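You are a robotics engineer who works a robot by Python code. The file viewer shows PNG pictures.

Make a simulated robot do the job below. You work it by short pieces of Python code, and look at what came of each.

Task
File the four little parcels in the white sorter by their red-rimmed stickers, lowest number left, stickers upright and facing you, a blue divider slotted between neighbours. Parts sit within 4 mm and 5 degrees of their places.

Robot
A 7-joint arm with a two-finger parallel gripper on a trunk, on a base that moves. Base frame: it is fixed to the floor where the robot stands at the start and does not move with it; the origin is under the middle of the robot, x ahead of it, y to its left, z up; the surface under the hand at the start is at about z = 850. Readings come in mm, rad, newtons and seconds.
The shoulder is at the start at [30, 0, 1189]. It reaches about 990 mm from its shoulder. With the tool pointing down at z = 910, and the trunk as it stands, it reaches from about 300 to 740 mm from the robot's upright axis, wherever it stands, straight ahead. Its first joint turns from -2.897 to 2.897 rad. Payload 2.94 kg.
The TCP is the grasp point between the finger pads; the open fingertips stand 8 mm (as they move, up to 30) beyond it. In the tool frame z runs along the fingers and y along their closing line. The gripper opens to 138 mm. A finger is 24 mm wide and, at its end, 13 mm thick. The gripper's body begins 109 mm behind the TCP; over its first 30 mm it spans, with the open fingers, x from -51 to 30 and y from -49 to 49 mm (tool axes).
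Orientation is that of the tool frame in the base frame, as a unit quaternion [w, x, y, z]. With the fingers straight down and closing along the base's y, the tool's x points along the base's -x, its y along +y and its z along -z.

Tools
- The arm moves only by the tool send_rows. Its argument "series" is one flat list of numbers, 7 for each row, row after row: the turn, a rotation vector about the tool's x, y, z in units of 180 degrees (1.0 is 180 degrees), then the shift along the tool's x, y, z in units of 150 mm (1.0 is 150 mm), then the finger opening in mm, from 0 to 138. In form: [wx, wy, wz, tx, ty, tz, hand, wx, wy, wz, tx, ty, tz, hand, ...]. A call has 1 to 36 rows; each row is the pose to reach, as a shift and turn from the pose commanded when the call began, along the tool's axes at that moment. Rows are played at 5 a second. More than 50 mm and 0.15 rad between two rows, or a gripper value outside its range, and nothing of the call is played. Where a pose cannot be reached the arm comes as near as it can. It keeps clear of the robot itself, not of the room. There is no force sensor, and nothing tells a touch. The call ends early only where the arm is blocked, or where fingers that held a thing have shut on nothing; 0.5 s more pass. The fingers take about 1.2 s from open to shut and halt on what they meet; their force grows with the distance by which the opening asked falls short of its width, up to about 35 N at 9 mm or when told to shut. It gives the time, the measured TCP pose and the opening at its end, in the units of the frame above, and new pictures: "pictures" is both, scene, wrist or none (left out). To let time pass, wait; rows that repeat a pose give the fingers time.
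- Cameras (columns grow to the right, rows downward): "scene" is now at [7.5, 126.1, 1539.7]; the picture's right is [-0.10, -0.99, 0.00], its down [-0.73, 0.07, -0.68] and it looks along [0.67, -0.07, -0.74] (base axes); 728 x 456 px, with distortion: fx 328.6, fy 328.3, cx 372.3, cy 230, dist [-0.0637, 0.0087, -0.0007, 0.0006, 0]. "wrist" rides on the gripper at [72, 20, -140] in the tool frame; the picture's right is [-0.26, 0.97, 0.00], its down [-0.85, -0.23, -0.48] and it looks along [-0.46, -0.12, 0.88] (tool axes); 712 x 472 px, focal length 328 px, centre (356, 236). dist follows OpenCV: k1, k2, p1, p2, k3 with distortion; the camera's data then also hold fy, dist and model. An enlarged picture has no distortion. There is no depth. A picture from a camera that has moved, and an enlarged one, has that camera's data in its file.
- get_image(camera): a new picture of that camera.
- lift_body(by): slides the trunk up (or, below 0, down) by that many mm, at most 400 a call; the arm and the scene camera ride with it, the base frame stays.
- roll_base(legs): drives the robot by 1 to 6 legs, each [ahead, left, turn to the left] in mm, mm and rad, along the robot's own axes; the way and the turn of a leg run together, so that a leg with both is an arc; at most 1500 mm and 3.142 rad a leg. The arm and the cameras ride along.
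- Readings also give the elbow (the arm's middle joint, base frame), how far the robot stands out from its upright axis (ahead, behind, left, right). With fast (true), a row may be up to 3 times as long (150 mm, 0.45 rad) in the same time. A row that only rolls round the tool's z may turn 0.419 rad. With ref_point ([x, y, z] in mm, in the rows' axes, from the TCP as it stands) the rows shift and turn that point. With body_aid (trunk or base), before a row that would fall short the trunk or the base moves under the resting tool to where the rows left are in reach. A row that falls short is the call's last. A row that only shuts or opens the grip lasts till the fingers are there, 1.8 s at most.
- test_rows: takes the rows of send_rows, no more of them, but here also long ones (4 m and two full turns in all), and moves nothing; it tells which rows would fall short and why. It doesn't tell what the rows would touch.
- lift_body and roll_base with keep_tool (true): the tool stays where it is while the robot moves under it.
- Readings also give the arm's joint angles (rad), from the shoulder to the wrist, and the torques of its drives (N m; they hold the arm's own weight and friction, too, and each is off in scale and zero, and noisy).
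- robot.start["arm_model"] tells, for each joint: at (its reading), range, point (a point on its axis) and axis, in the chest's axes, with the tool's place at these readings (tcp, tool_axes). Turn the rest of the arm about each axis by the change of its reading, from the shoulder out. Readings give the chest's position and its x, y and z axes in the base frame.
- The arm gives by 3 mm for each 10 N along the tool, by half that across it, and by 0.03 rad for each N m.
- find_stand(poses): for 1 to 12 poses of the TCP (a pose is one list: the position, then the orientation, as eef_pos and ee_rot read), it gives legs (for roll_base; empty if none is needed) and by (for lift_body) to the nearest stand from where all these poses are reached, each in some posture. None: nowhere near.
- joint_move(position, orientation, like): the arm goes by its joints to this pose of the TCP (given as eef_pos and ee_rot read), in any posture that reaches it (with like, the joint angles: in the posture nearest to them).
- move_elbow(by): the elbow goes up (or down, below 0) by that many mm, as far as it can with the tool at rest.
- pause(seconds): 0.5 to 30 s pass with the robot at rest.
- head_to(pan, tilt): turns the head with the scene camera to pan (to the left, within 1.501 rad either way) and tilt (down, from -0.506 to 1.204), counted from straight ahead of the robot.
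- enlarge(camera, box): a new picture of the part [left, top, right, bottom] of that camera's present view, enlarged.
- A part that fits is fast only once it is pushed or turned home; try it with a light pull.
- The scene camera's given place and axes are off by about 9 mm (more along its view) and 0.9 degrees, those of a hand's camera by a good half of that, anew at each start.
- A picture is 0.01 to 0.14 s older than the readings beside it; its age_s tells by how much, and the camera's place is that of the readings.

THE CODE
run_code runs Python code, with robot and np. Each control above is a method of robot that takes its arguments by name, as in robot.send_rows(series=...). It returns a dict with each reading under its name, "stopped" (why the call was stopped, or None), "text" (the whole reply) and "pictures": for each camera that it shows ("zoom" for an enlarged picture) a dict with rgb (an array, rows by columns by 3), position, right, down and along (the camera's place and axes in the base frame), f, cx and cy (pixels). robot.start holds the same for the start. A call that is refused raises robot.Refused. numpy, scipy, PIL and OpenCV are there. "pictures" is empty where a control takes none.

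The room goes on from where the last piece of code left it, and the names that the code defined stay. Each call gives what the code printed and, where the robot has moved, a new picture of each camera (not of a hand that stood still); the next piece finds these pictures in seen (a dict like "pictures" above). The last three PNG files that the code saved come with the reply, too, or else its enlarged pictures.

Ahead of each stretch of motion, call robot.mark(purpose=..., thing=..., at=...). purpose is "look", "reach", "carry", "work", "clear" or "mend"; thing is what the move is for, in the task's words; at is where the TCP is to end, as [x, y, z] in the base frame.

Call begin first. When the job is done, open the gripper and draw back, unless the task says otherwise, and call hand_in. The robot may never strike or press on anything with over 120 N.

Request:
begin()

```text
The code runs in /workdir/runs/start0.
t: 0.0
eef_pos: [377.3, 249.5, 1128.6]
ee_rot: [0.0, 0.0, 1.0, 0.0]
opening: 137.8
joint angles: [-0.045, 0.237, 0.665, 1.866, -0.164, 1.093, 0.771]
joint torques: [0.66, -6.82, 1.0, -7.2, -0.21, 0.11, 0.18]
elbow: [140.5, 24.3, 1531.8]
trunk travel left (down, up): [-409.0, 45.0]
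robot x, y, heading: [0.3, -1.4, -0.004]
stands out: [429.0, 283.0, 343.0, 283.0]
chest position: [-0.5, -1.0, 1188.9]
chest axes: [[1.0, 0.0, 0.0], [0.0, 1.0, 0.0], [0.0, 0.0, 1.0]]
head pan, tilt: [-0.101, 0.827]
at 0 s; pictures: scene, wrist
```

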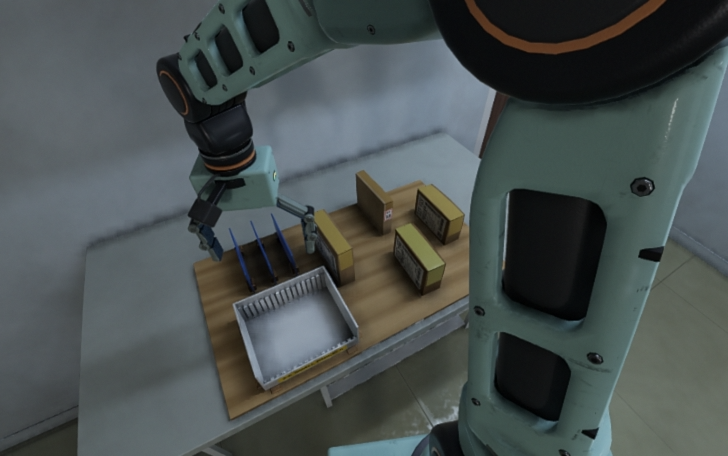

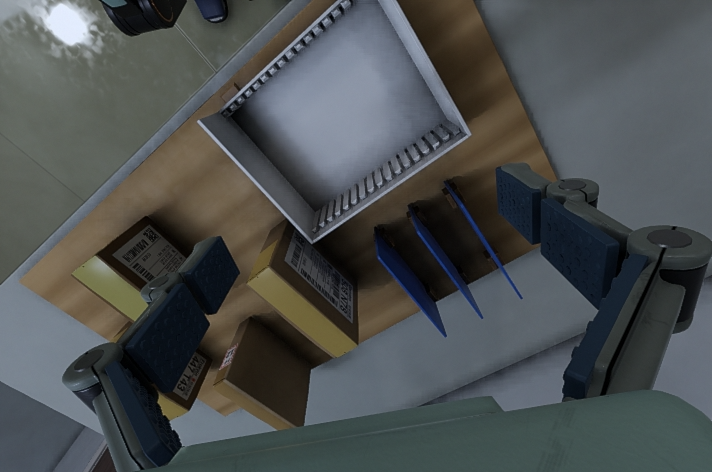

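```python
from PIL import Image
import json
print(robot.start.keys())
print(robot.start['text'])
print(robot.start['arm_model'])
def save(p,name):
    Image.fromarray(p['rgb'].astype(np.uint8)).save(name)
def meta(p):
    return {k:v for k,v in p.items() if k!='rgb'}
for k,p in robot.start['pictures'].items(): print(k, meta(p))
z1=robot.enlarge(camera='scene',box=[180,150,480,430])['pictures']['zoom'];print(meta(z1),z1['rgb'].shape)
z2=robot.enlarge(camera='scene',box=[305,160,475,300])['pictures']['zoom']
z3=robot.enlarge(camera='scene',box=[215,250,375,400])['pictures']['zoom']
```

```text
dict_keys(['stopped', 'text', 't', 'eef_pos', 'ee_rot', 'opening', 'joint angles', 'joint torques', 'elbow', 'trunk travel left (down, up)', 'robot x, y, heading', 'stands out', 'chest position', 'chest axes', 'head pan, tilt', 'pictures', 'arm_model'])
t: 0.0
eef_pos: [377.3, 249.5, 1128.6]
ee_rot: [0.0, 0.0, 1.0, 0.0]
opening: 137.8
joint angles: [-0.045, 0.237, 0.665, 1.866, -0.164, 1.093, 0.771]
joint torques: [0.66, -6.82, 1.0, -7.2, -0.21, 0.11, 0.18]
elbow: [140.5, 24.3, 1531.8]
trunk travel left (down, up): [-409.0, 45.0]
robot x, y, heading: [0.3, -1.4, -0.004]
stands out: [429.0, 283.0, 343.0, 283.0]
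chest position: [-0.5, -1.0, 1188.9]
chest axes: [[1.0, 0.0, 0.0], [0.0, 1.0, 0.0], [0.0, 0.0, 1.0]]
head pan, tilt: [-0.101, 0.827]
{'at': [-0.04468, 0.23824, 0.6648, 1.86628, -0.16476, 1.09188, 0.77196], 'range': [[-2.86234, 2.86234], [-1.46608, 2.05949], [-2.56563, 2.56563], [0.03491, 2.56563], [-2.86234, 2.86234], [-2.00713, 2.00713], [-3.00197, 3.00197]], 'point': [[30.0, 0.0, -140.0], [30.0, 0.0, 0.0], [55.5, 1.1, 105.0], [140.1, 26.0, 343.5], [226.3, 102.2, 321.8], [377.7, 249.6, 212.2], [377.7, 249.6, 142.2]], 'axis': [[0.0, 0.0, -1.0], [-0.0447, 0.999, 0.0], [0.2357, 0.0105, 0.9718], [-0.634, 0.7595, 0.1455], [0.636, 0.6191, -0.4606], [-0.6976, 0.7165, -0.0001], [0.0003, 0.0002, -1.0]], 'slides': [False, False, False, False, False, False, False], 'tcp': [377.8, 249.6, -59.8], 'tool_axes': [[-1.0, 0.0, -0.0003], [0.0, 1.0, 0.0002], [0.0003, 0.0002, -1.0]]}
scene {'position': array([   7.5,  126.1, 1539.7]), 'right': array([-0.1016, -0.9948,  0.    ]), 'down': array([-0.7325,  0.0748, -0.6766]), 'along': array([ 0.6731, -0.0688, -0.7363]), 'f': 328.6, 'cx': 372.3, 'cy': 230.0, 'fy': 328.3, 'dist': array([-0.0637,  0.0087, -0.0007,  0.0006,  0.    ]), 'model': 'radial', 'age_s': 0.021}
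wrist {'position': array([ 305.8,  271.3, 1268.5]), 'right': array([2.606e-01, 9.655e-01, 5.000e-04]), 'down': array([ 0.8485, -0.2293,  0.4769]), 'along': array([ 0.4606, -0.1238, -0.879 ]), 'f': 328.1, 'cx': 356.0, 'cy': 236.0, 'age_s': 0.053}
{'position': array([   7.5,  126.1, 1539.7]), 'right': array([-0.1016, -0.9948,  0.    ]), 'down': array([-0.7325,  0.0748, -0.6766]), 'along': array([ 0.6731, -0.0688, -0.7363]), 'f': 509.9, 'cx': 434.4, 'cy': 127.3, 'age_s': 0.021} (453, 728, 3)
at 0 s; pictures: 002_zoom.png, 003_zoom.png, 004_zoom.png
```

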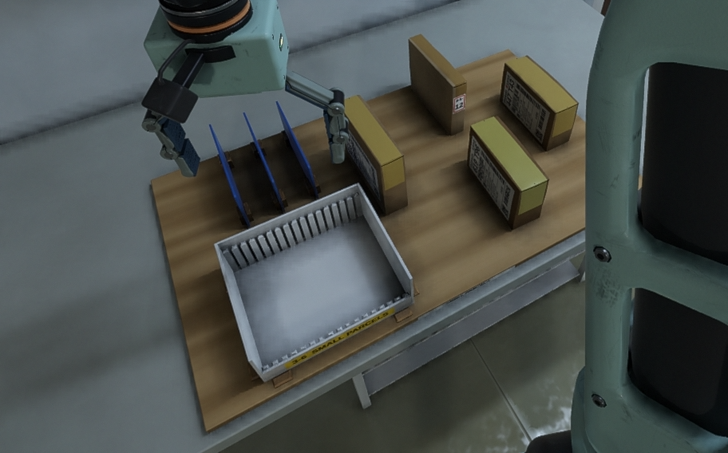

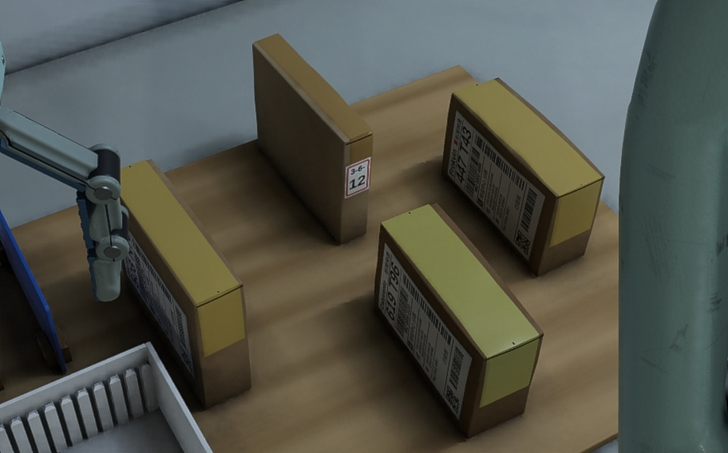

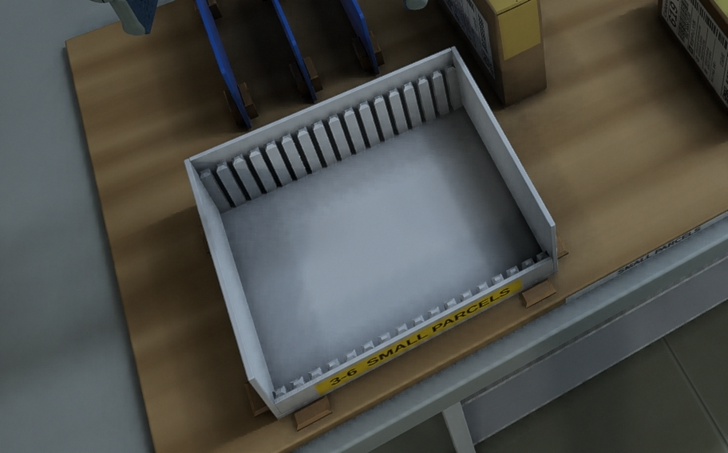

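```python
S0=robot.start['pictures']['scene'];W0=robot.start['pictures']['wrist']
z4=robot.enlarge(camera='scene',box=[210,200,330,300])['pictures']['zoom']
z5=robot.enlarge(camera='wrist',box=[190,0,490,250])['pictures']['zoom']
z6=robot.enlarge(camera='wrist',box=[340,160,560,350])['pictures']['zoom']
```

```text
at 0 s; pictures: 005_zoom.png, 006_zoom.png, 007_zoom.png
```

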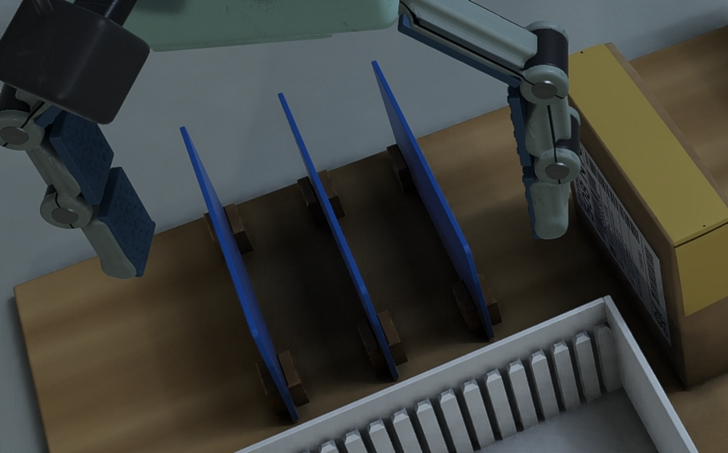

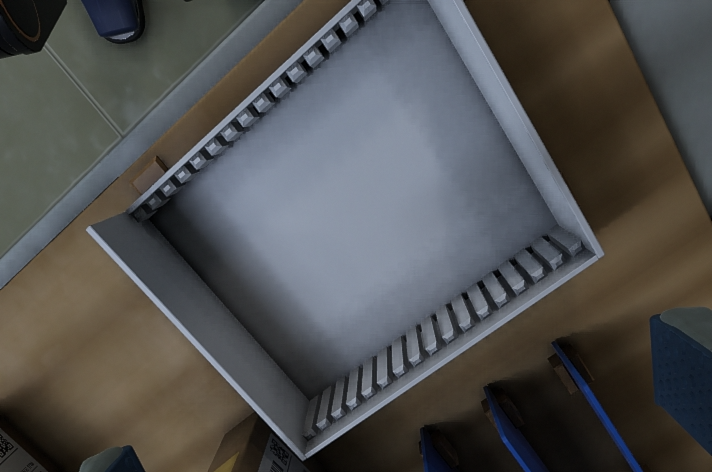

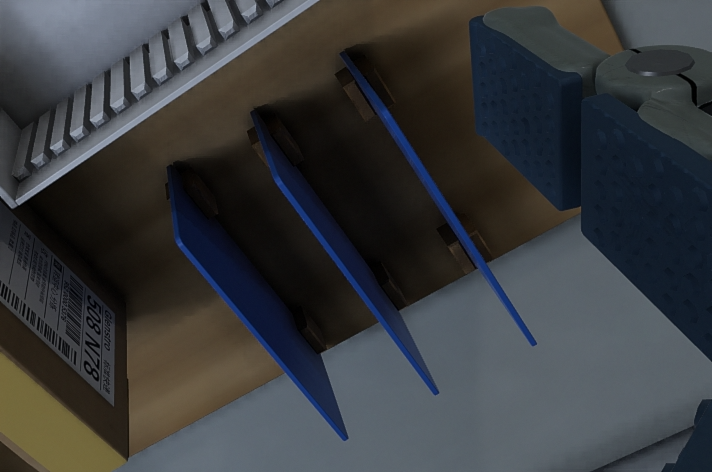

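```python
z7=robot.enlarge(camera='wrist',box=[190,210,390,440])['pictures']['zoom']
z8=robot.enlarge(camera='wrist',box=[50,200,260,430])['pictures']['zoom']
z9=robot.enlarge(camera='scene',box=[250,310,380,400])['pictures']['zoom']
```

```text
at 0 s; pictures: 008_zoom.png, 009_zoom.png, 010_zoom.png
```

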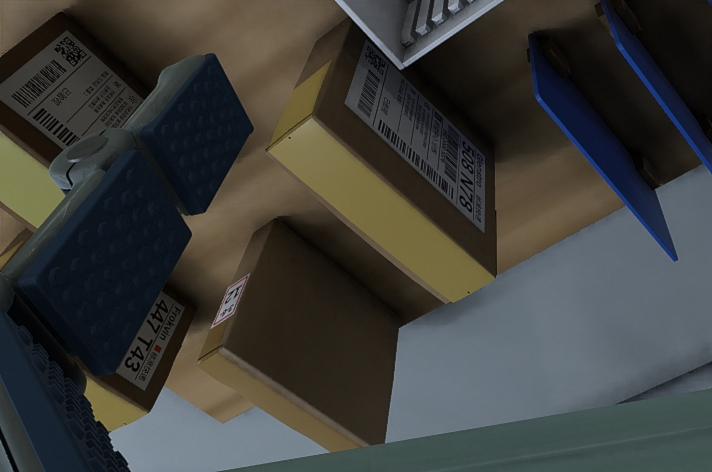

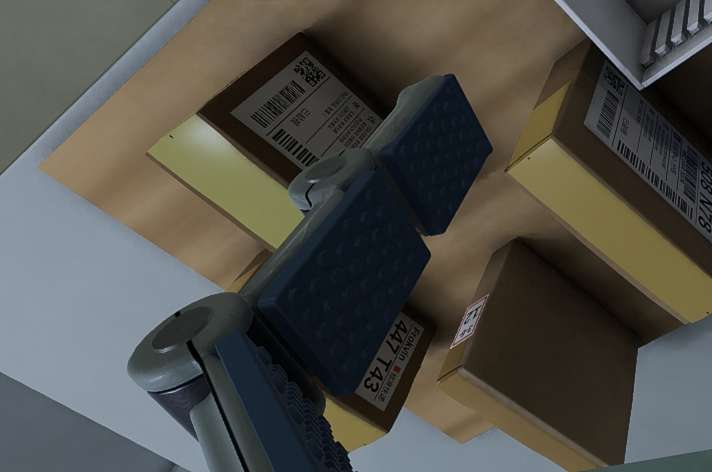

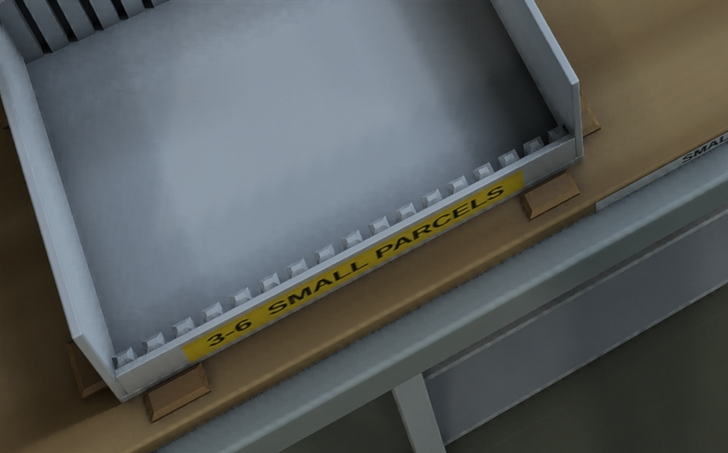

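```python
import cv2, pickle
from scipy.spatial.transform import Rotation as R
from scipy.optimize import least_squares
np.set_printoptions(precision=2,suppress=True,linewidth=150)
def ray(p,u,v):
    if 'dist' in p:
        K=np.array([[p['f'],0,p['cx']],[0,p['fy'],p['cy']],[0,0,1.]])
        x,y=cv2.undistortPoints(np.array([[[u,v]]],float),K,np.array(p['dist']))[0,0]
    else:
        x,y=(u-p['cx'])/p['f'],(v-p['cy'])/p['f']
    d=p['along']+x*p['right']+y*p['down']
    return np.array(p['position'],float),d/np.linalg.norm(d)
def onz(p,u,v,z):
    o,d=ray(p,u,v); return o+d*(z-o[2])/d[2]
def tri(*obs):
    A=np.zeros((3,3));b=np.zeros(3);rs=[]
    for p,u,v in obs:
        o,d=ray(p,u,v);M=np.eye(3)-np.outer(d,d);A+=M;b+=M@o;rs.append((o,M))
    X=np.linalg.solve(A,b)
    return X,[round(float(np.linalg.norm(M@(X-o))),1) for o,M in rs]
def proj(p,X):
    X=np.atleast_2d(X)-p['position']
    z=X@p['along'];x=X@p['right']/z;y=X@p['down']/z
    if 'dist' in p:
        k1,k2,p1,p2,k3=p['dist'];r2=x*x+y*y;s=1+k1*r2+k2*r2*r2
        x,y=x*s+2*p1*x*y+p2*(r2+2*x*x),y*s+p1*(r2+2*y*y)+2*p2*x*y
    return np.c_[x*p['f']+p['cx'],y*p.get('fy',p['f'])+p['cy']]
for n,z in zip('23456789',[z2,z3,z4,z5,z6,z7,z8,z9]): print(n,meta(z))
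print('sorter BL top',tri((z3,185,160),(z5,603,254)))
print('sorter BR top',tri((z3,454,46),(z5,303,459)))
print('sorter FR top',tri((z3,555,224),(z5,87,230)))
print('div L far top',tri((z4,183,128),(z6,535,345)))
print('div M far top',tri((z4,281,94),(z6,437,393)))
print('div R far top',tri((z4,375,62),(z6,346,439)))
print('div R near top',tri((z4,470,252),(z6,179,241)))
print('div R near bot',tri((z4,491,340),(z6,170,167)))
print('A near-left top',tri((z2,194,308),(z7,311,117)))
print('A near-right top',tri((z2,244,285),(z7,266,151)))
print('12 near-left top',tri((z2,345,142),(z7,219,348)))
print('12 near-left bot',tri((z2,340,244),(z7,277,217)))
print('12 far-left bot',tri((z2,258,145),(z7,400,327)))
print('board FL',tri((z2,460,66),(z7,224,421)))
for uv in [(150,181),(205,432),(512,50)]: print(onz(z1,*uv,850))
```

```text
2 {'position': array([   7.5,  126.1, 1539.7]), 'right': array([-0.1 , -0.99,  0.  ]), 'down': array([-0.73,  0.07, -0.68]), 'along': array([ 0.67, -0.07, -0.74]), 'f': 1054.4, 'cx': 306.3, 'cy': 226.4, 'age_s': 0.021}
3 {'position': array([   7.5,  126.1, 1539.7]), 'right': array([-0.1 , -0.99,  0.  ]), 'down': array([-0.73,  0.07, -0.68]), 'along': array([ 0.67, -0.07, -0.74]), 'f': 954.8, 'cx': 596.3, 'cy': -58.3, 'age_s': 0.021}
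4 {'position': array([   7.5,  126.1, 1539.7]), 'right': array([-0.1 , -0.99,  0.  ]), 'down': array([-0.73,  0.07, -0.68]), 'along': array([ 0.67, -0.07, -0.74]), 'f': 1460.7, 'cx': 826.0, 'cy': 135.4, 'age_s': 0.021}
5 {'position': array([ 305.8,  271.3, 1268.5]), 'right': array([0.26, 0.97, 0.  ]), 'down': array([ 0.85, -0.23,  0.48]), 'along': array([ 0.46, -0.12, -0.88]), 'f': 619.5, 'cx': 386.2, 'cy': 445.6, 'age_s': 0.053}
6 {'position': array([ 305.8,  271.3, 1268.5]), 'right': array([0.26, 0.97, 0.  ]), 'down': array([ 0.85, -0.23,  0.48]), 'along': array([ 0.46, -0.12, -0.88]), 'f': 815.1, 'cx': 122.5, 'cy': 188.8, 'age_s': 0.053}
7 {'position': array([ 305.8,  271.3, 1268.5]), 'right': array([0.26, 0.97, 0.  ]), 'down': array([ 0.85, -0.23,  0.48]), 'along': array([ 0.46, -0.12, -0.88]), 'f': 673.3, 'cx': 491.4, 'cy': 53.4, 'age_s': 0.053}
8 {'position': array([ 305.8,  271.3, 1268.5]), 'right': array([0.26, 0.97, 0.  ]), 'down': array([ 0.85, -0.23,  0.48]), 'along': array([ 0.46, -0.12, -0.88]), 'f': 673.3, 'cx': 730.6, 'cy': 73.9, 'age_s': 0.053}
9 {'position': array([   7.5,  126.1, 1539.7]), 'right': array([-0.1 , -0.99,  0.  ]), 'down': array([-0.73,  0.07, -0.68]), 'along': array([ 0.67, -0.07, -0.74]), 'f': 1576.0, 'cx': 646.6, 'cy': -385.9, 'age_s': 0.021}
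sorter BL top (array([405.31, 384.84, 900.51]), [12.0, 12.0])
sorter BR top (array([453.95, 185.13, 959.55]), [9.7, 9.7])
sorter FR top (array([311.67, 117.66, 938.16]), [9.4, 9.4])
div L far top (array([ 359.47,  299.69, 1197.26]), [10.8, 10.8])
div M far top (array([ 467.31,  312.57, 1099.54]), [7.5, 7.5])
div R far top (array([ 532.44,  291.39, 1050.74]), [6.1, 6.1])
div R near top (array([480.35, 251.64, 971.45]), [11.3, 11.3])
div R near bot (array([486.26, 252.88, 888.73]), [13.4, 13.4])
A near-left top (array([ 440.99,  152.04, 1009.91]), [10.0, 10.0])
A near-right top (array([ 458.63,  119.89, 1004.72]), [7.9, 7.9])
12 near-left top (array([ 576.43,   39.65, 1012.67]), [4.4, 4.4])
12 near-left bot (array([580.51,  39.16, 898.39]), [6.8, 6.8])
12 far-left bot (array([676.78, 100.49, 927.39]), [8.2, 8.2])
board FL (array([ 786.38, -100.92,  902.45]), [2.8, 2.8])
[564.88 547.95 850.  ]
[177.47 382.15 850.  ]
[ 844.07 -125.88  850.  ]
at 0 s; pictures: none, as the robot has not moved
```

```python
for z in (850,865):
    print('z',z)
    for n,p,uv in [('A nl',z2,(205,408)),('A nr',z2,(251,389)),('12 nl',z2,(340,244)),('12 nr',z2,(366,234)),('12 fl',z2,(258,145)),('12 nl w',z7,(277,217)),('12 fl w',z7,(400,327)),
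      ('G nl',z2,(468,437)),('G nr',z2,(525,412)),('G fl',z2,(374,302)),('G nl w',z8,(302,32)),('Y nl',z2,(537,276)),('Y nr',z2,(584,255)),('Y fl',z2,(443,171)),('Y fl w',z8,(437,325)),
      ('sort FL',z9,(120,403)),('sort FR',z9,(584,158)),('sort in BR',z3,(462,108)),('sort in BL',z3,(222,212)),('in BR w',z5,(309,399)),('in BL w',z5,(559,226)),('divL',z4,(296,421)),('divL w',z6,(343,52)),('divM',z4,(395,379)),('divM w',z6,(253,110)),('divR',z4,(491,340)),('divR w',z6,(170,167))]:
        print(n,onz(p,*uv,z))
```

```text
z 850
A nl [457.72 158.17 850.  ]
A nr [471.44 121.92 850.  ]
12 nl [614.2   34.45 850.  ]
12 nr [623.59  10.17 850.  ]
12 fl [747.85  96.86 850.  ]
12 nl w [625.89   4.3  850.  ]
12 fl w [776.05  58.75 850.  ]
G nl [412.1  -37.27 850.  ]
G nr [429.26 -85.13 850.  ]
G fl [547.14  14.22 850.  ]
G nl w [417.17 -62.09 850.  ]
Y nl [ 560.98 -127.95  850.  ]
Y nr [ 580.05 -174.38  850.  ]
Y fl [694.9  -72.42 850.  ]
Y fl w [ 701.65 -104.82  850.  ]
sort FL [225.88 319.25 850.  ]
sort FR [309.28 123.63 850.  ]
sort in BR [459.53 194.05 850.  ]
sort in BL [383.3  380.59 850.  ]
in BR w [472.43 167.53 850.  ]
in BL w [398.66 361.87 850.  ]
divL [457.52 369.7  850.  ]
divL w [475.44 348.06 850.  ]
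divM [479.34 318.77 850.  ]
divM w [495.95 295.25 850.  ]
divR [500.29 267.04 850.  ]
divR w [518.44 242.48 850.  ]
z 865
A nl [447.92 157.47 865.  ]
A nr [461.35 122.01 865.  ]
12 nl [601.    36.44 865.  ]
12 nr [610.19  12.69 865.  ]
12 fl [731.75  97.49 865.  ]
12 nl w [614.41  13.87 865.  ]
12 fl w [759.2   66.37 865.  ]
G nl [403.3  -33.72 865.  ]
G nr [420.09 -80.53 865.  ]
G fl [535.4   16.65 865.  ]
G nl w [413.18 -50.14 865.  ]
Y nl [ 548.94 -122.43  865.  ]
Y nr [ 567.6  -167.84  865.  ]
Y fl [679.95 -68.1  865.  ]
Y fl w [687.46 -91.34 865.  ]
sort FL [221.13 315.04 865.  ]
sort FR [302.72 123.69 865.  ]
sort in BR [449.7  192.57 865.  ]
sort in BL [375.13 375.05 865.  ]
in BR w [466.46 171.25 865.  ]
in BL w [395.33 358.63 865.  ]
divL [447.73 364.4  865.  ]
divL w [469.36 345.3  865.  ]
divM [469.08 314.58 865.  ]
divM w [489.13 294.4  865.  ]
divR [489.57 263.97 865.  ]
divR w [510.82 243.52 865.  ]
at 0 s; pictures: none, as the robot has not moved
```

```python
import time
state=dict(robot.start)
def Rq(q): return R.from_quat([q[1],q[2],q[3],q[0]])
def qR(r):
    q=r.as_quat();return [q[3],q[0],q[1],q[2]]
def mosaic(cam='wrist',k=3,region=None):
    W,H=(712,472) if cam=='wrist' else (728,456)
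    f0,cx0,cy0=(328.1,356,236) if cam=='wrist' else (328.6,372.3,230)
    l,t,r,b=region or (0,0,W,H)
    tw,th=W/k,H/k
    nx=max(1,int(np.ceil((r-l)/tw-1e-6)));ny=max(1,int(np.ceil((b-t)/th-1e-6)))
    can=np.zeros((H*k,W*k,3),np.uint8)
    F=f0*k;CX=cx0*k;CY=cy0*k
    for x in (np.linspace(l,r-tw,nx) if nx>1 else [min(l,W-tw)]):
        for y in (np.linspace(t,b-th,ny) if ny>1 else [min(t,H-th)]):
            z=robot.enlarge(camera=cam,box=[float(x),float(y),float(min(W,x+tw)),float(min(H,y+th))])['pictures']['zoom']
            s=F/z['f']
            M=np.array([[s,0,CX-s*z['cx']+0.5*s-0.5],[0,s,CY-s*z['cy']+0.5*s-0.5]])
            w=cv2.warpAffine(z['rgb'].astype(np.uint8),M,(W*k,H*k),flags=cv2.INTER_CUBIC,borderMode=cv2.BORDER_REPLICATE)
            m=cv2.warpAffine(np.full(z['rgb'].shape[:2],255,np.uint8),M,(W*k,H*k))>0
            can[m]=w[m]
    out={kk:z[kk] for kk in ('position','right','down','along')}
    out.update(rgb=can,f=F,cx=CX,cy=CY,tp=np.array(state['eef_pos'],float),tq=np.array(state['ee_rot'],float),opening=state['opening'])
    return out
t0=time.time()
V={}
V['w0']=mosaic('wrist',4)
V['s0']=mosaic('scene',5,(170,140,490,430))
print(time.time()-t0)
print(meta(V['w0']), repr(state['ee_rot']), repr(state['eef_pos']))
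def crop(p,box,name,s=1,gam=0.7,grid=0):
    l,t,r,b=[int(x) for x in box]
    im=np.array(Image.fromarray(p['rgb']).crop((l,t,r,b)))
    im=(255*(im/255.)**gam).astype(np.uint8)
    im=cv2.resize(im,None,fx=s,fy=s,interpolation=cv2.INTER_CUBIC if s>=1 else cv2.INTER_AREA)
    Image.fromarray(im).save(name);return im
crop(V['w0'],(0,0,2848,1888),'a.png',0.5)
def down(yaw):  # yaw (deg) of the tool's x axis
    return R.from_euler('z',yaw-180,degrees=True)*Rq([0,0,1,0])
def rows_from(poses,p0,r0):
    out=[]
    for p,r,o in poses:
        out+=list((r0.inv()*r).as_rotvec()/np.pi)+list(r0.inv().apply(np.array(p,float)-p0)/150)+[float(o)]
    return [float(x) for x in out]
p0=np.array(state['eef_pos'],float);r0=Rq(state['ee_rot'])
ps=[(p0+(np.array([690,90,1090])-p0)*s,down(180+(30-180)*s),138) for s in np.linspace(0,1,21)[1:]]
print(robot.test_rows(series=rows_from(ps,p0,r0))['text'])
```

```text
45.24475359916687
{'position': array([ 305.8,  271.3, 1268.5]), 'right': array([0.26, 0.97, 0.  ]), 'down': array([ 0.85, -0.23,  0.48]), 'along': array([ 0.46, -0.12, -0.88]), 'f': 1312.4, 'cx': 1424, 'cy': 944, 'tp': array([ 377.3,  249.5, 1128.6]), 'tq': array([0., 0., 1., 0.]), 'opening': 137.8} [0.0, 0.0, 1.0, 0.0] [377.3, 249.5, 1128.6]
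every row is in reach
at 0 s; pictures: scene, wrist, a.png
```

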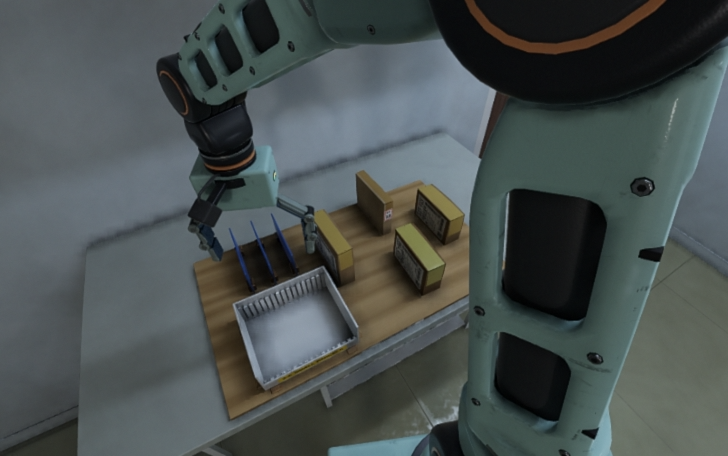

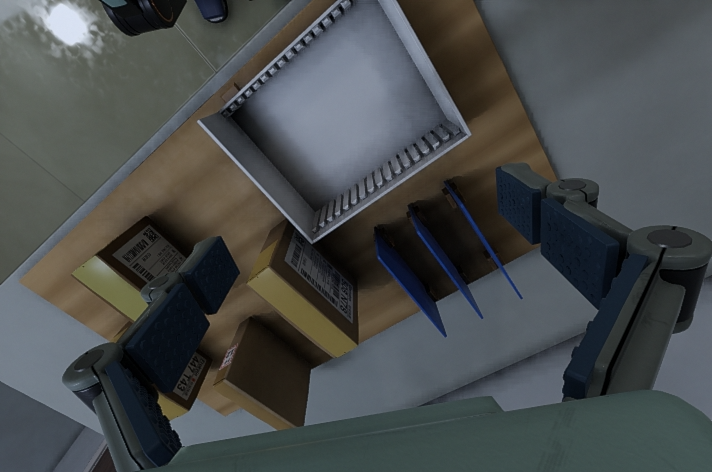

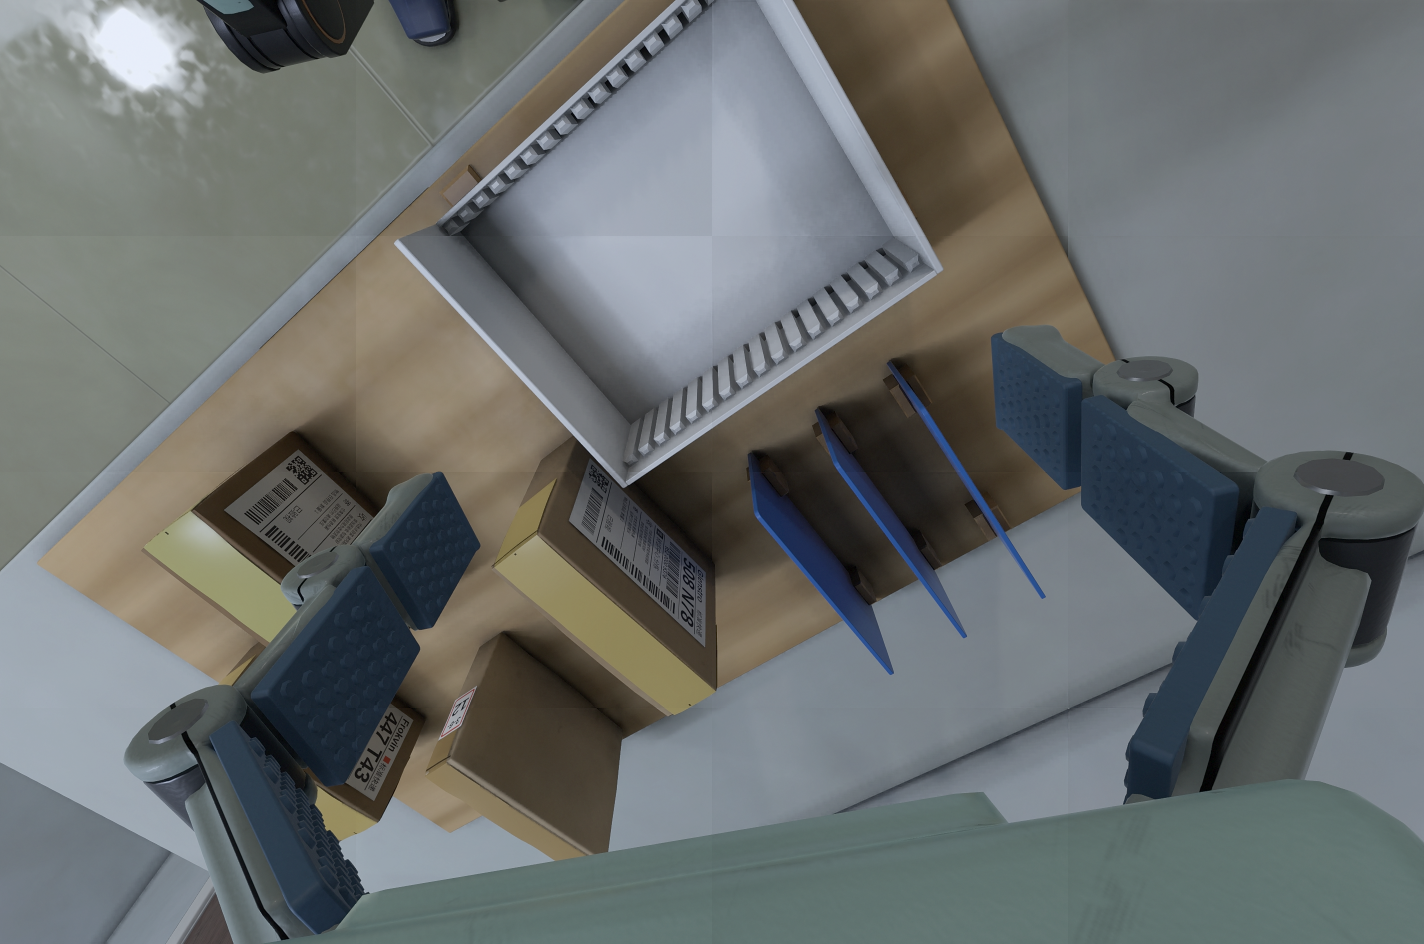

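```python
from scipy.spatial.transform import Slerp
cmd={'p':p0.copy(),'r':r0,'o':138.0}
LOG=[]
def show(s=None):
    s=s or state
    r=Rq(s['ee_rot']);x=r.apply([1,0,0]);z=r.apply([0,0,1])
    print('t',s['t'],'stop',s['stopped'],'pos',s['eef_pos'],'yaw %.2f'%np.degrees(np.arctan2(x[1],x[0])),'tilt(deg x,y)',np.degrees(z[:2]),'open',s['opening'],'\n  cmd',cmd['p'],'joints',s['joint angles'],'elbow',s['elbow'],'\n  torq',s['joint torques'],'base',s['robot x, y, heading'],'chest',s['chest position'])
def play(poses,**kw):
    global state
    res=robot.send_rows(series=rows_from(poses,cmd['p'],cmd['r']),**kw)
    state=res;LOG.append({k:v for k,v in res.items() if k!='pictures'})
    if res['stopped']:
        print(res['text']);cmd.update(p=np.array(res['eef_pos'],float),r=Rq(res['ee_rot']),o=poses[-1][2])
    else: cmd.update(p=np.array(poses[-1][0],float),r=poses[-1][1],o=poses[-1][2])
    show();return res
def path(wps,v=42.,w=0.135,blend=0.8,acc=2.0,start=None):
    # wps: (pos,rot,opening[,mm per row]); smooth, corner-blended rows
    st=start or (cmd['p'],cmd['r'],cmd['o'])
    P=[np.array(st[0],float)];Rs=[st[1]];O=[st[2]];T=[0.]
    for wp in wps:
        p=np.array(wp[0],float);r=wp[1] if wp[1] is not None else Rs[-1];o=wp[2] if wp[2] is not None else O[-1]
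        vv=wp[3] if len(wp)>3 else v
        T.append(T[-1]+max(np.linalg.norm(p-P[-1])/vv,(Rs[-1].inv()*r).magnitude()/w,abs(o-O[-1])/22,1e-3))
        P.append(p);Rs.append(r);O.append(o)
    P=np.array(P);T=np.array(T);sl=Slerp(T,R.concatenate(Rs));L=T[-1]
    a=min(acc,L);n=int(np.ceil(L+a))
    tt=np.linspace(0,L+a,2001);vel=np.minimum(1,np.minimum(tt,L+a-tt)/a);ss=np.cumsum(vel);ss=ss/ss[-1]*L
    out=[]
    for s in np.interp(np.linspace(0,L+a,n+1)[1:],tt,ss):
        b=max(0,min(blend,s,L-s));q=np.clip(s+np.linspace(-b,b,11),0,L)
        out.append((np.array([np.interp(q,T,P[:,i]).mean() for i in range(3)]),sl(q).mean(),float(np.interp(s,T,O))))
    out[-1]=(P[-1],Rs[-1],O[-1])
    return out
def test(poses): return robot.test_rows(series=rows_from(poses,cmd['p'],cmd['r']))['text']
print(onz(S0,440,130,850),onz(S0,85,248,850))
full=path([([735,70,1055],down(27),80)])
print(len(full),test(full))
robot.mark(purpose='look',thing='red-rimmed stickers on the far ends of the parcels',at=[735,70,1055])
play(path([([540,168,1095],down(110),110)]))
V['w1']=mosaic('wrist',4)
crop(V['w1'],(0,0,2848,1888),'a.png',0.5);
```

```text
[1151.5  -263.04  850.  ] [651.09 882.46 850.  ]
22 would fall short: row 21, 22 (row 21: the arm is stretched; short by 7.0 mm and 0.035 rad; no clear posture reaches the last pose from here; it does with the base 100.0 mm ahead and 0.0 to the left; it does with the tool turned by [0.122, -0.227, 0.0] rad about the base axes; with body_aid the robot looks for a place from which the rows are in reach)
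t 2.9 stop None pos [541.6, 168.3, 1096.2] yaw 110.11 tilt(deg x,y) [-0.09  0.07] open 110.4 
  cmd [ 540.  168. 1095.] joints [-0.105, 0.531, 0.304, 1.497, -0.168, 1.14, 1.662] elbow [237.5, 31.9, 1482.7] 
  torq [1.17, -10.93, 0.66, -7.72, -0.15, 0.13, 0.13] base [0.3, -1.4, -0.004] chest [-0.4, -1.0, 1188.9]
at 3 s; pictures: scene, wrist, a.png
```

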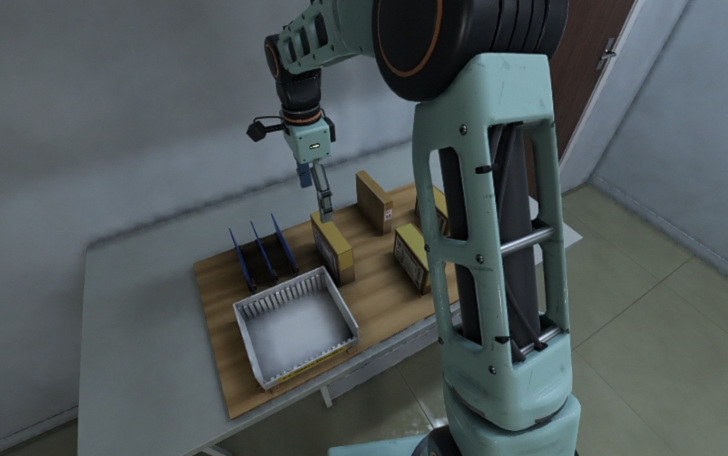

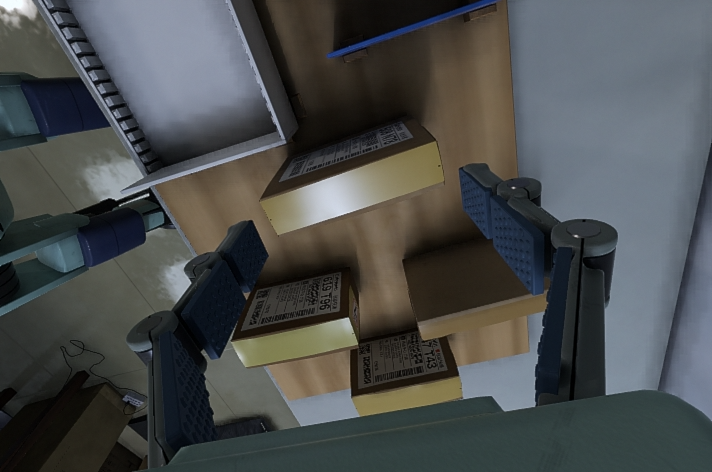

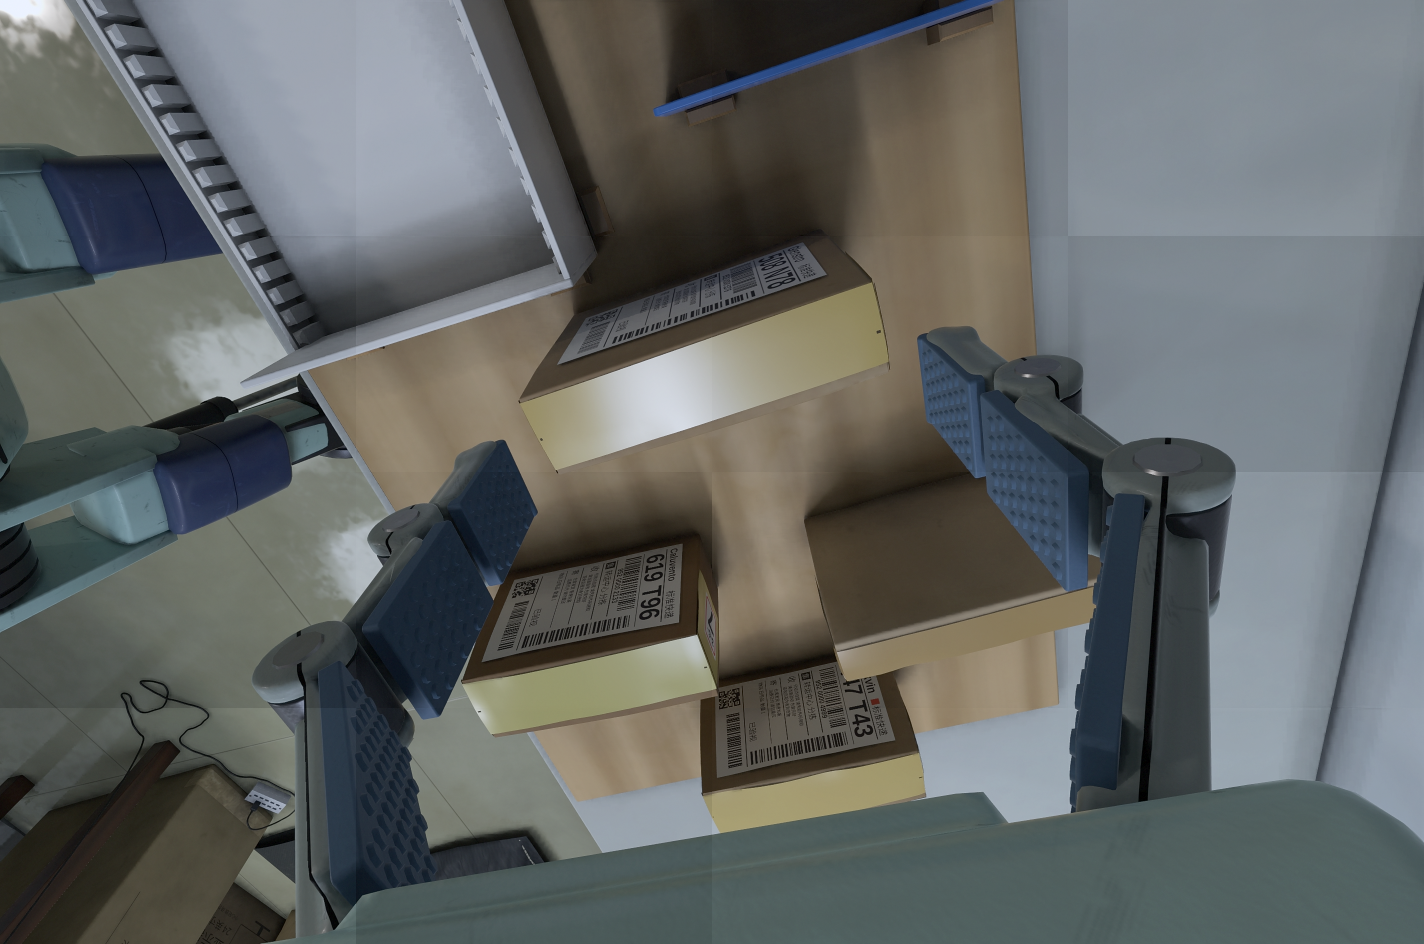

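```python
def lean(r,deg,az): # fingers lean toward azimuth az
    a=np.radians(az);return R.from_rotvec(np.radians(deg)*np.array([np.sin(a),-np.cos(a),0]))*r
r=lean(down(30),13,15);print(r.apply([0,0,1]))
ps=path([([745,60,1070],r,84)])
tx=test(ps);print(len(ps),tx)
if tx.startswith('every'):
    play(ps)
    V['w2']=mosaic('wrist',4)
    crop(V['w2'],(0,0,2848,1888),'a.png',0.5);
```

```text
[ 0.22  0.06 -0.97]
13 every row is in reach
t 6.0 stop None pos [746.3, 59.9, 1071.0] yaw 30.55 tilt(deg x,y) [12.17  3.4 ] open 86.3 
  cmd [ 745.   60. 1070.] joints [-0.065, 0.934, 0.003, 0.848, 0.049, 1.141, 2.667] elbow [338.1, 20.9, 1373.5] 
  torq [1.27, -15.32, -0.49, -8.23, -0.18, -0.22, 0.14] base [0.3, -1.4, -0.004] chest [-0.4, -1.0, 1189.2]
at 6 s; pictures: scene, wrist, a.png
```

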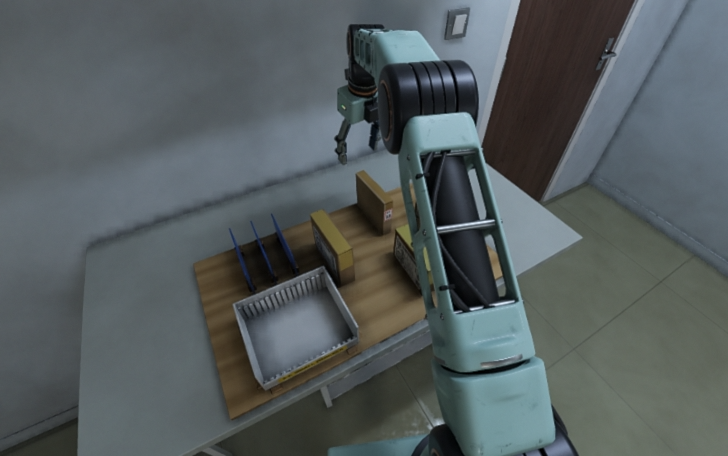

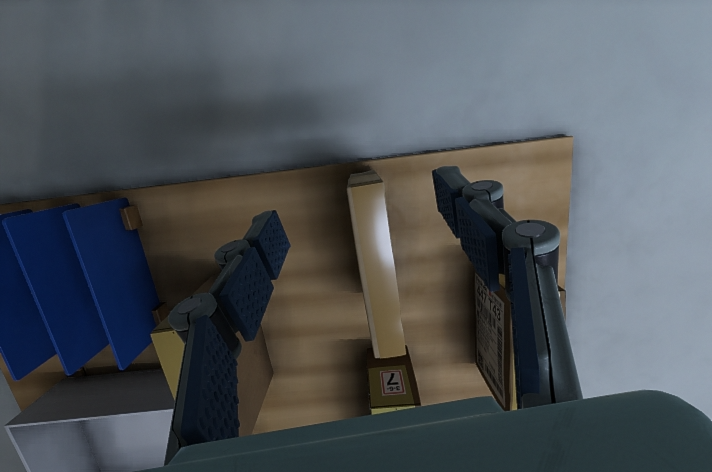

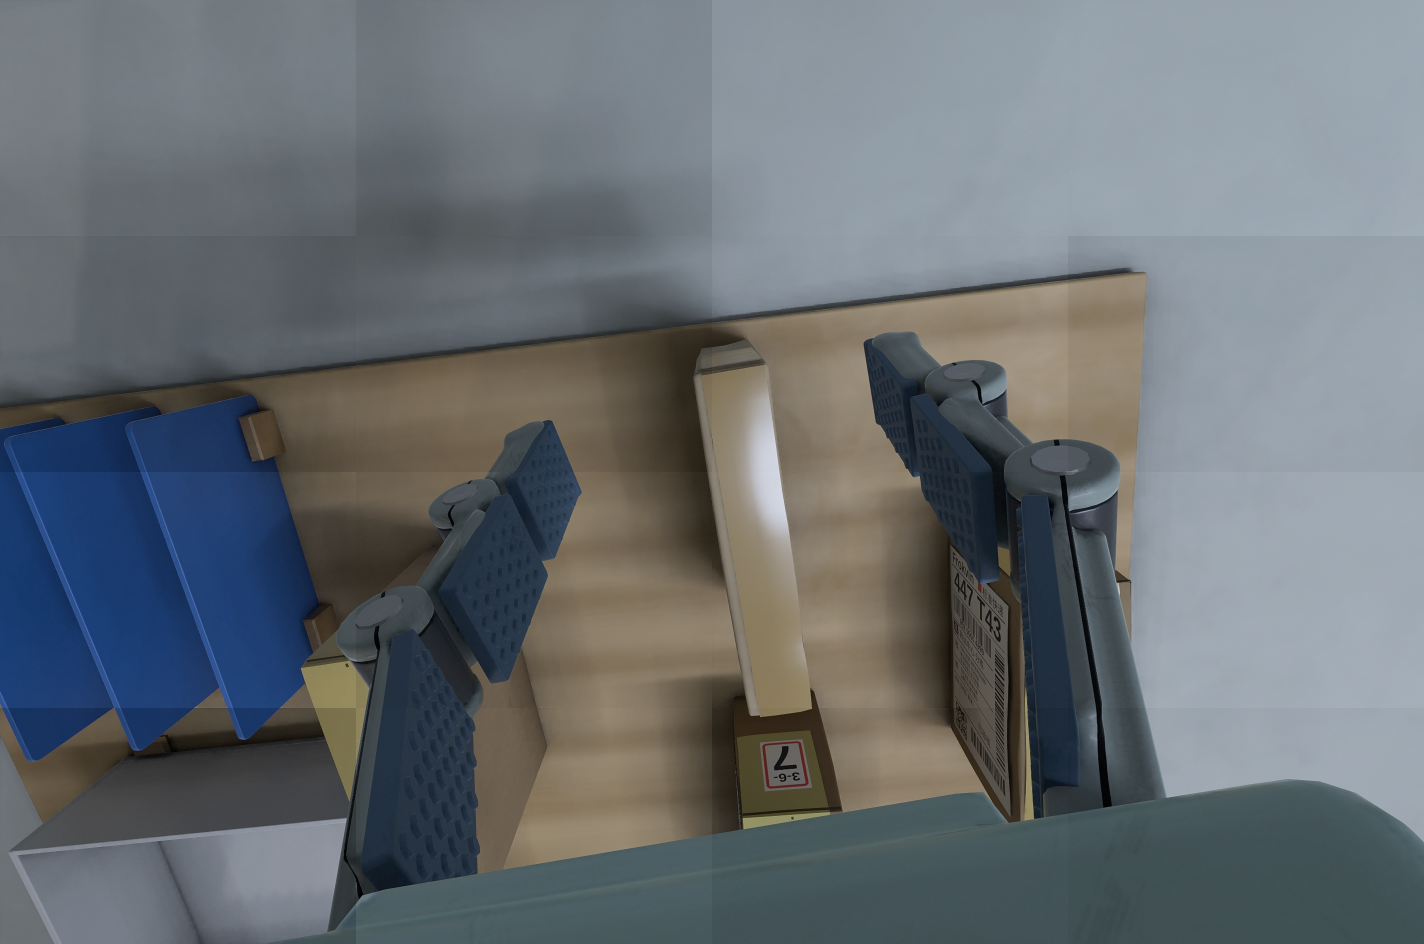

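```python
robot.mark(purpose='look',thing='red-rimmed stickers hidden behind the fingers',at=[745,60,1070])
play([(cmd['p'],cmd['r'],34)])
V['w3']=mosaic('wrist',4)
crop(V['w3'],(0,0,2848,1888),'a.png',0.5);
```

```text
t 7.0 stop None pos [746.4, 59.7, 1071.2] yaw 30.61 tilt(deg x,y) [12.61  3.52] open 33.8 
  cmd [ 745.   60. 1070.] joints [-0.065, 0.929, 0.002, 0.859, 0.049, 1.129, 2.667] elbow [336.0, 23.5, 1377.3] 
  torq [0.59, -15.44, -0.48, -8.05, -0.15, -0.23, 0.16] base [0.3, -1.4, -0.004] chest [-0.5, -1.0, 1189.2]
at 7 s; pictures: scene, wrist, a.png
```

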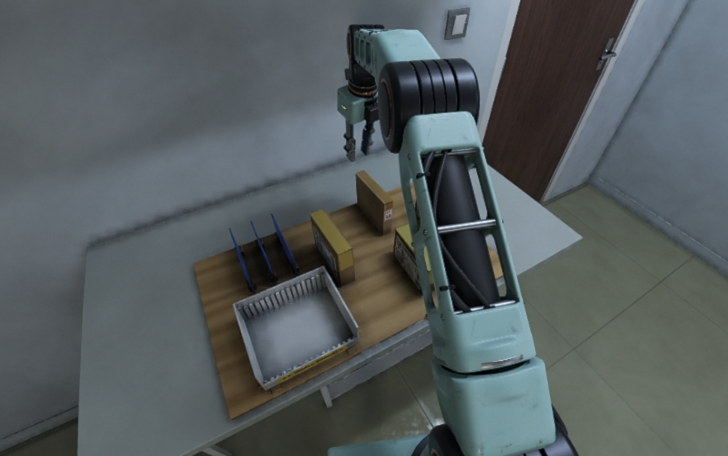

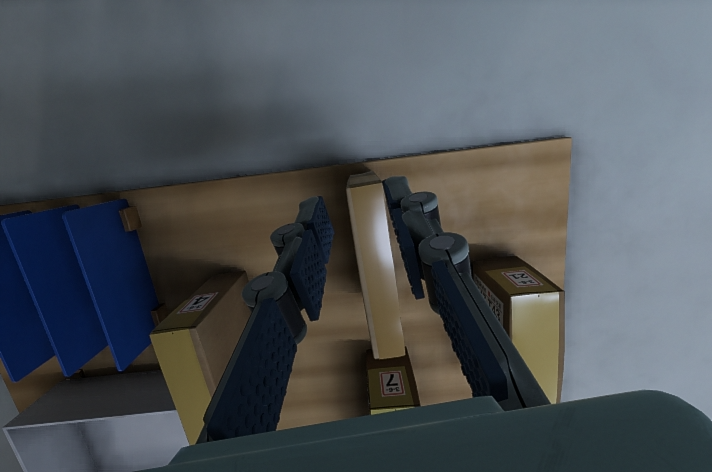

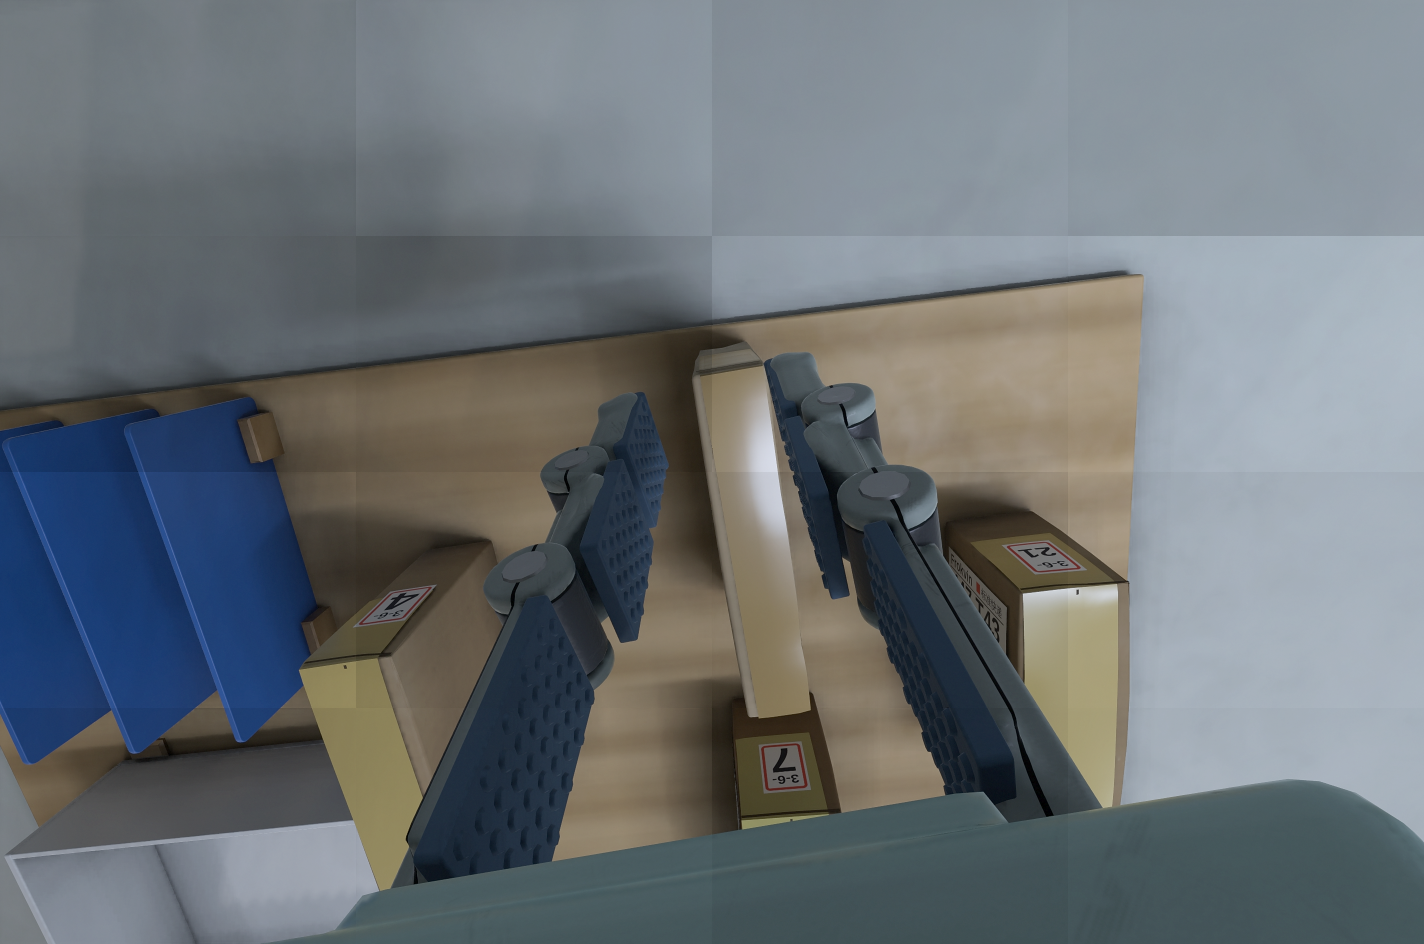

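```python
pickle.dump(V,open('V.pkl','wb'))
crop(V['w0'],(760,0,1920,1000),'a.png',1.25,0.8);
crop(V['w1'],(100,0,1500,900),'b.png',1,0.7);
crop(V['s0'],(1080,1300,1830,2020),'c.png',1.75,0.7);
```

```text
at 7 s; pictures: a.png, b.png, c.png
```

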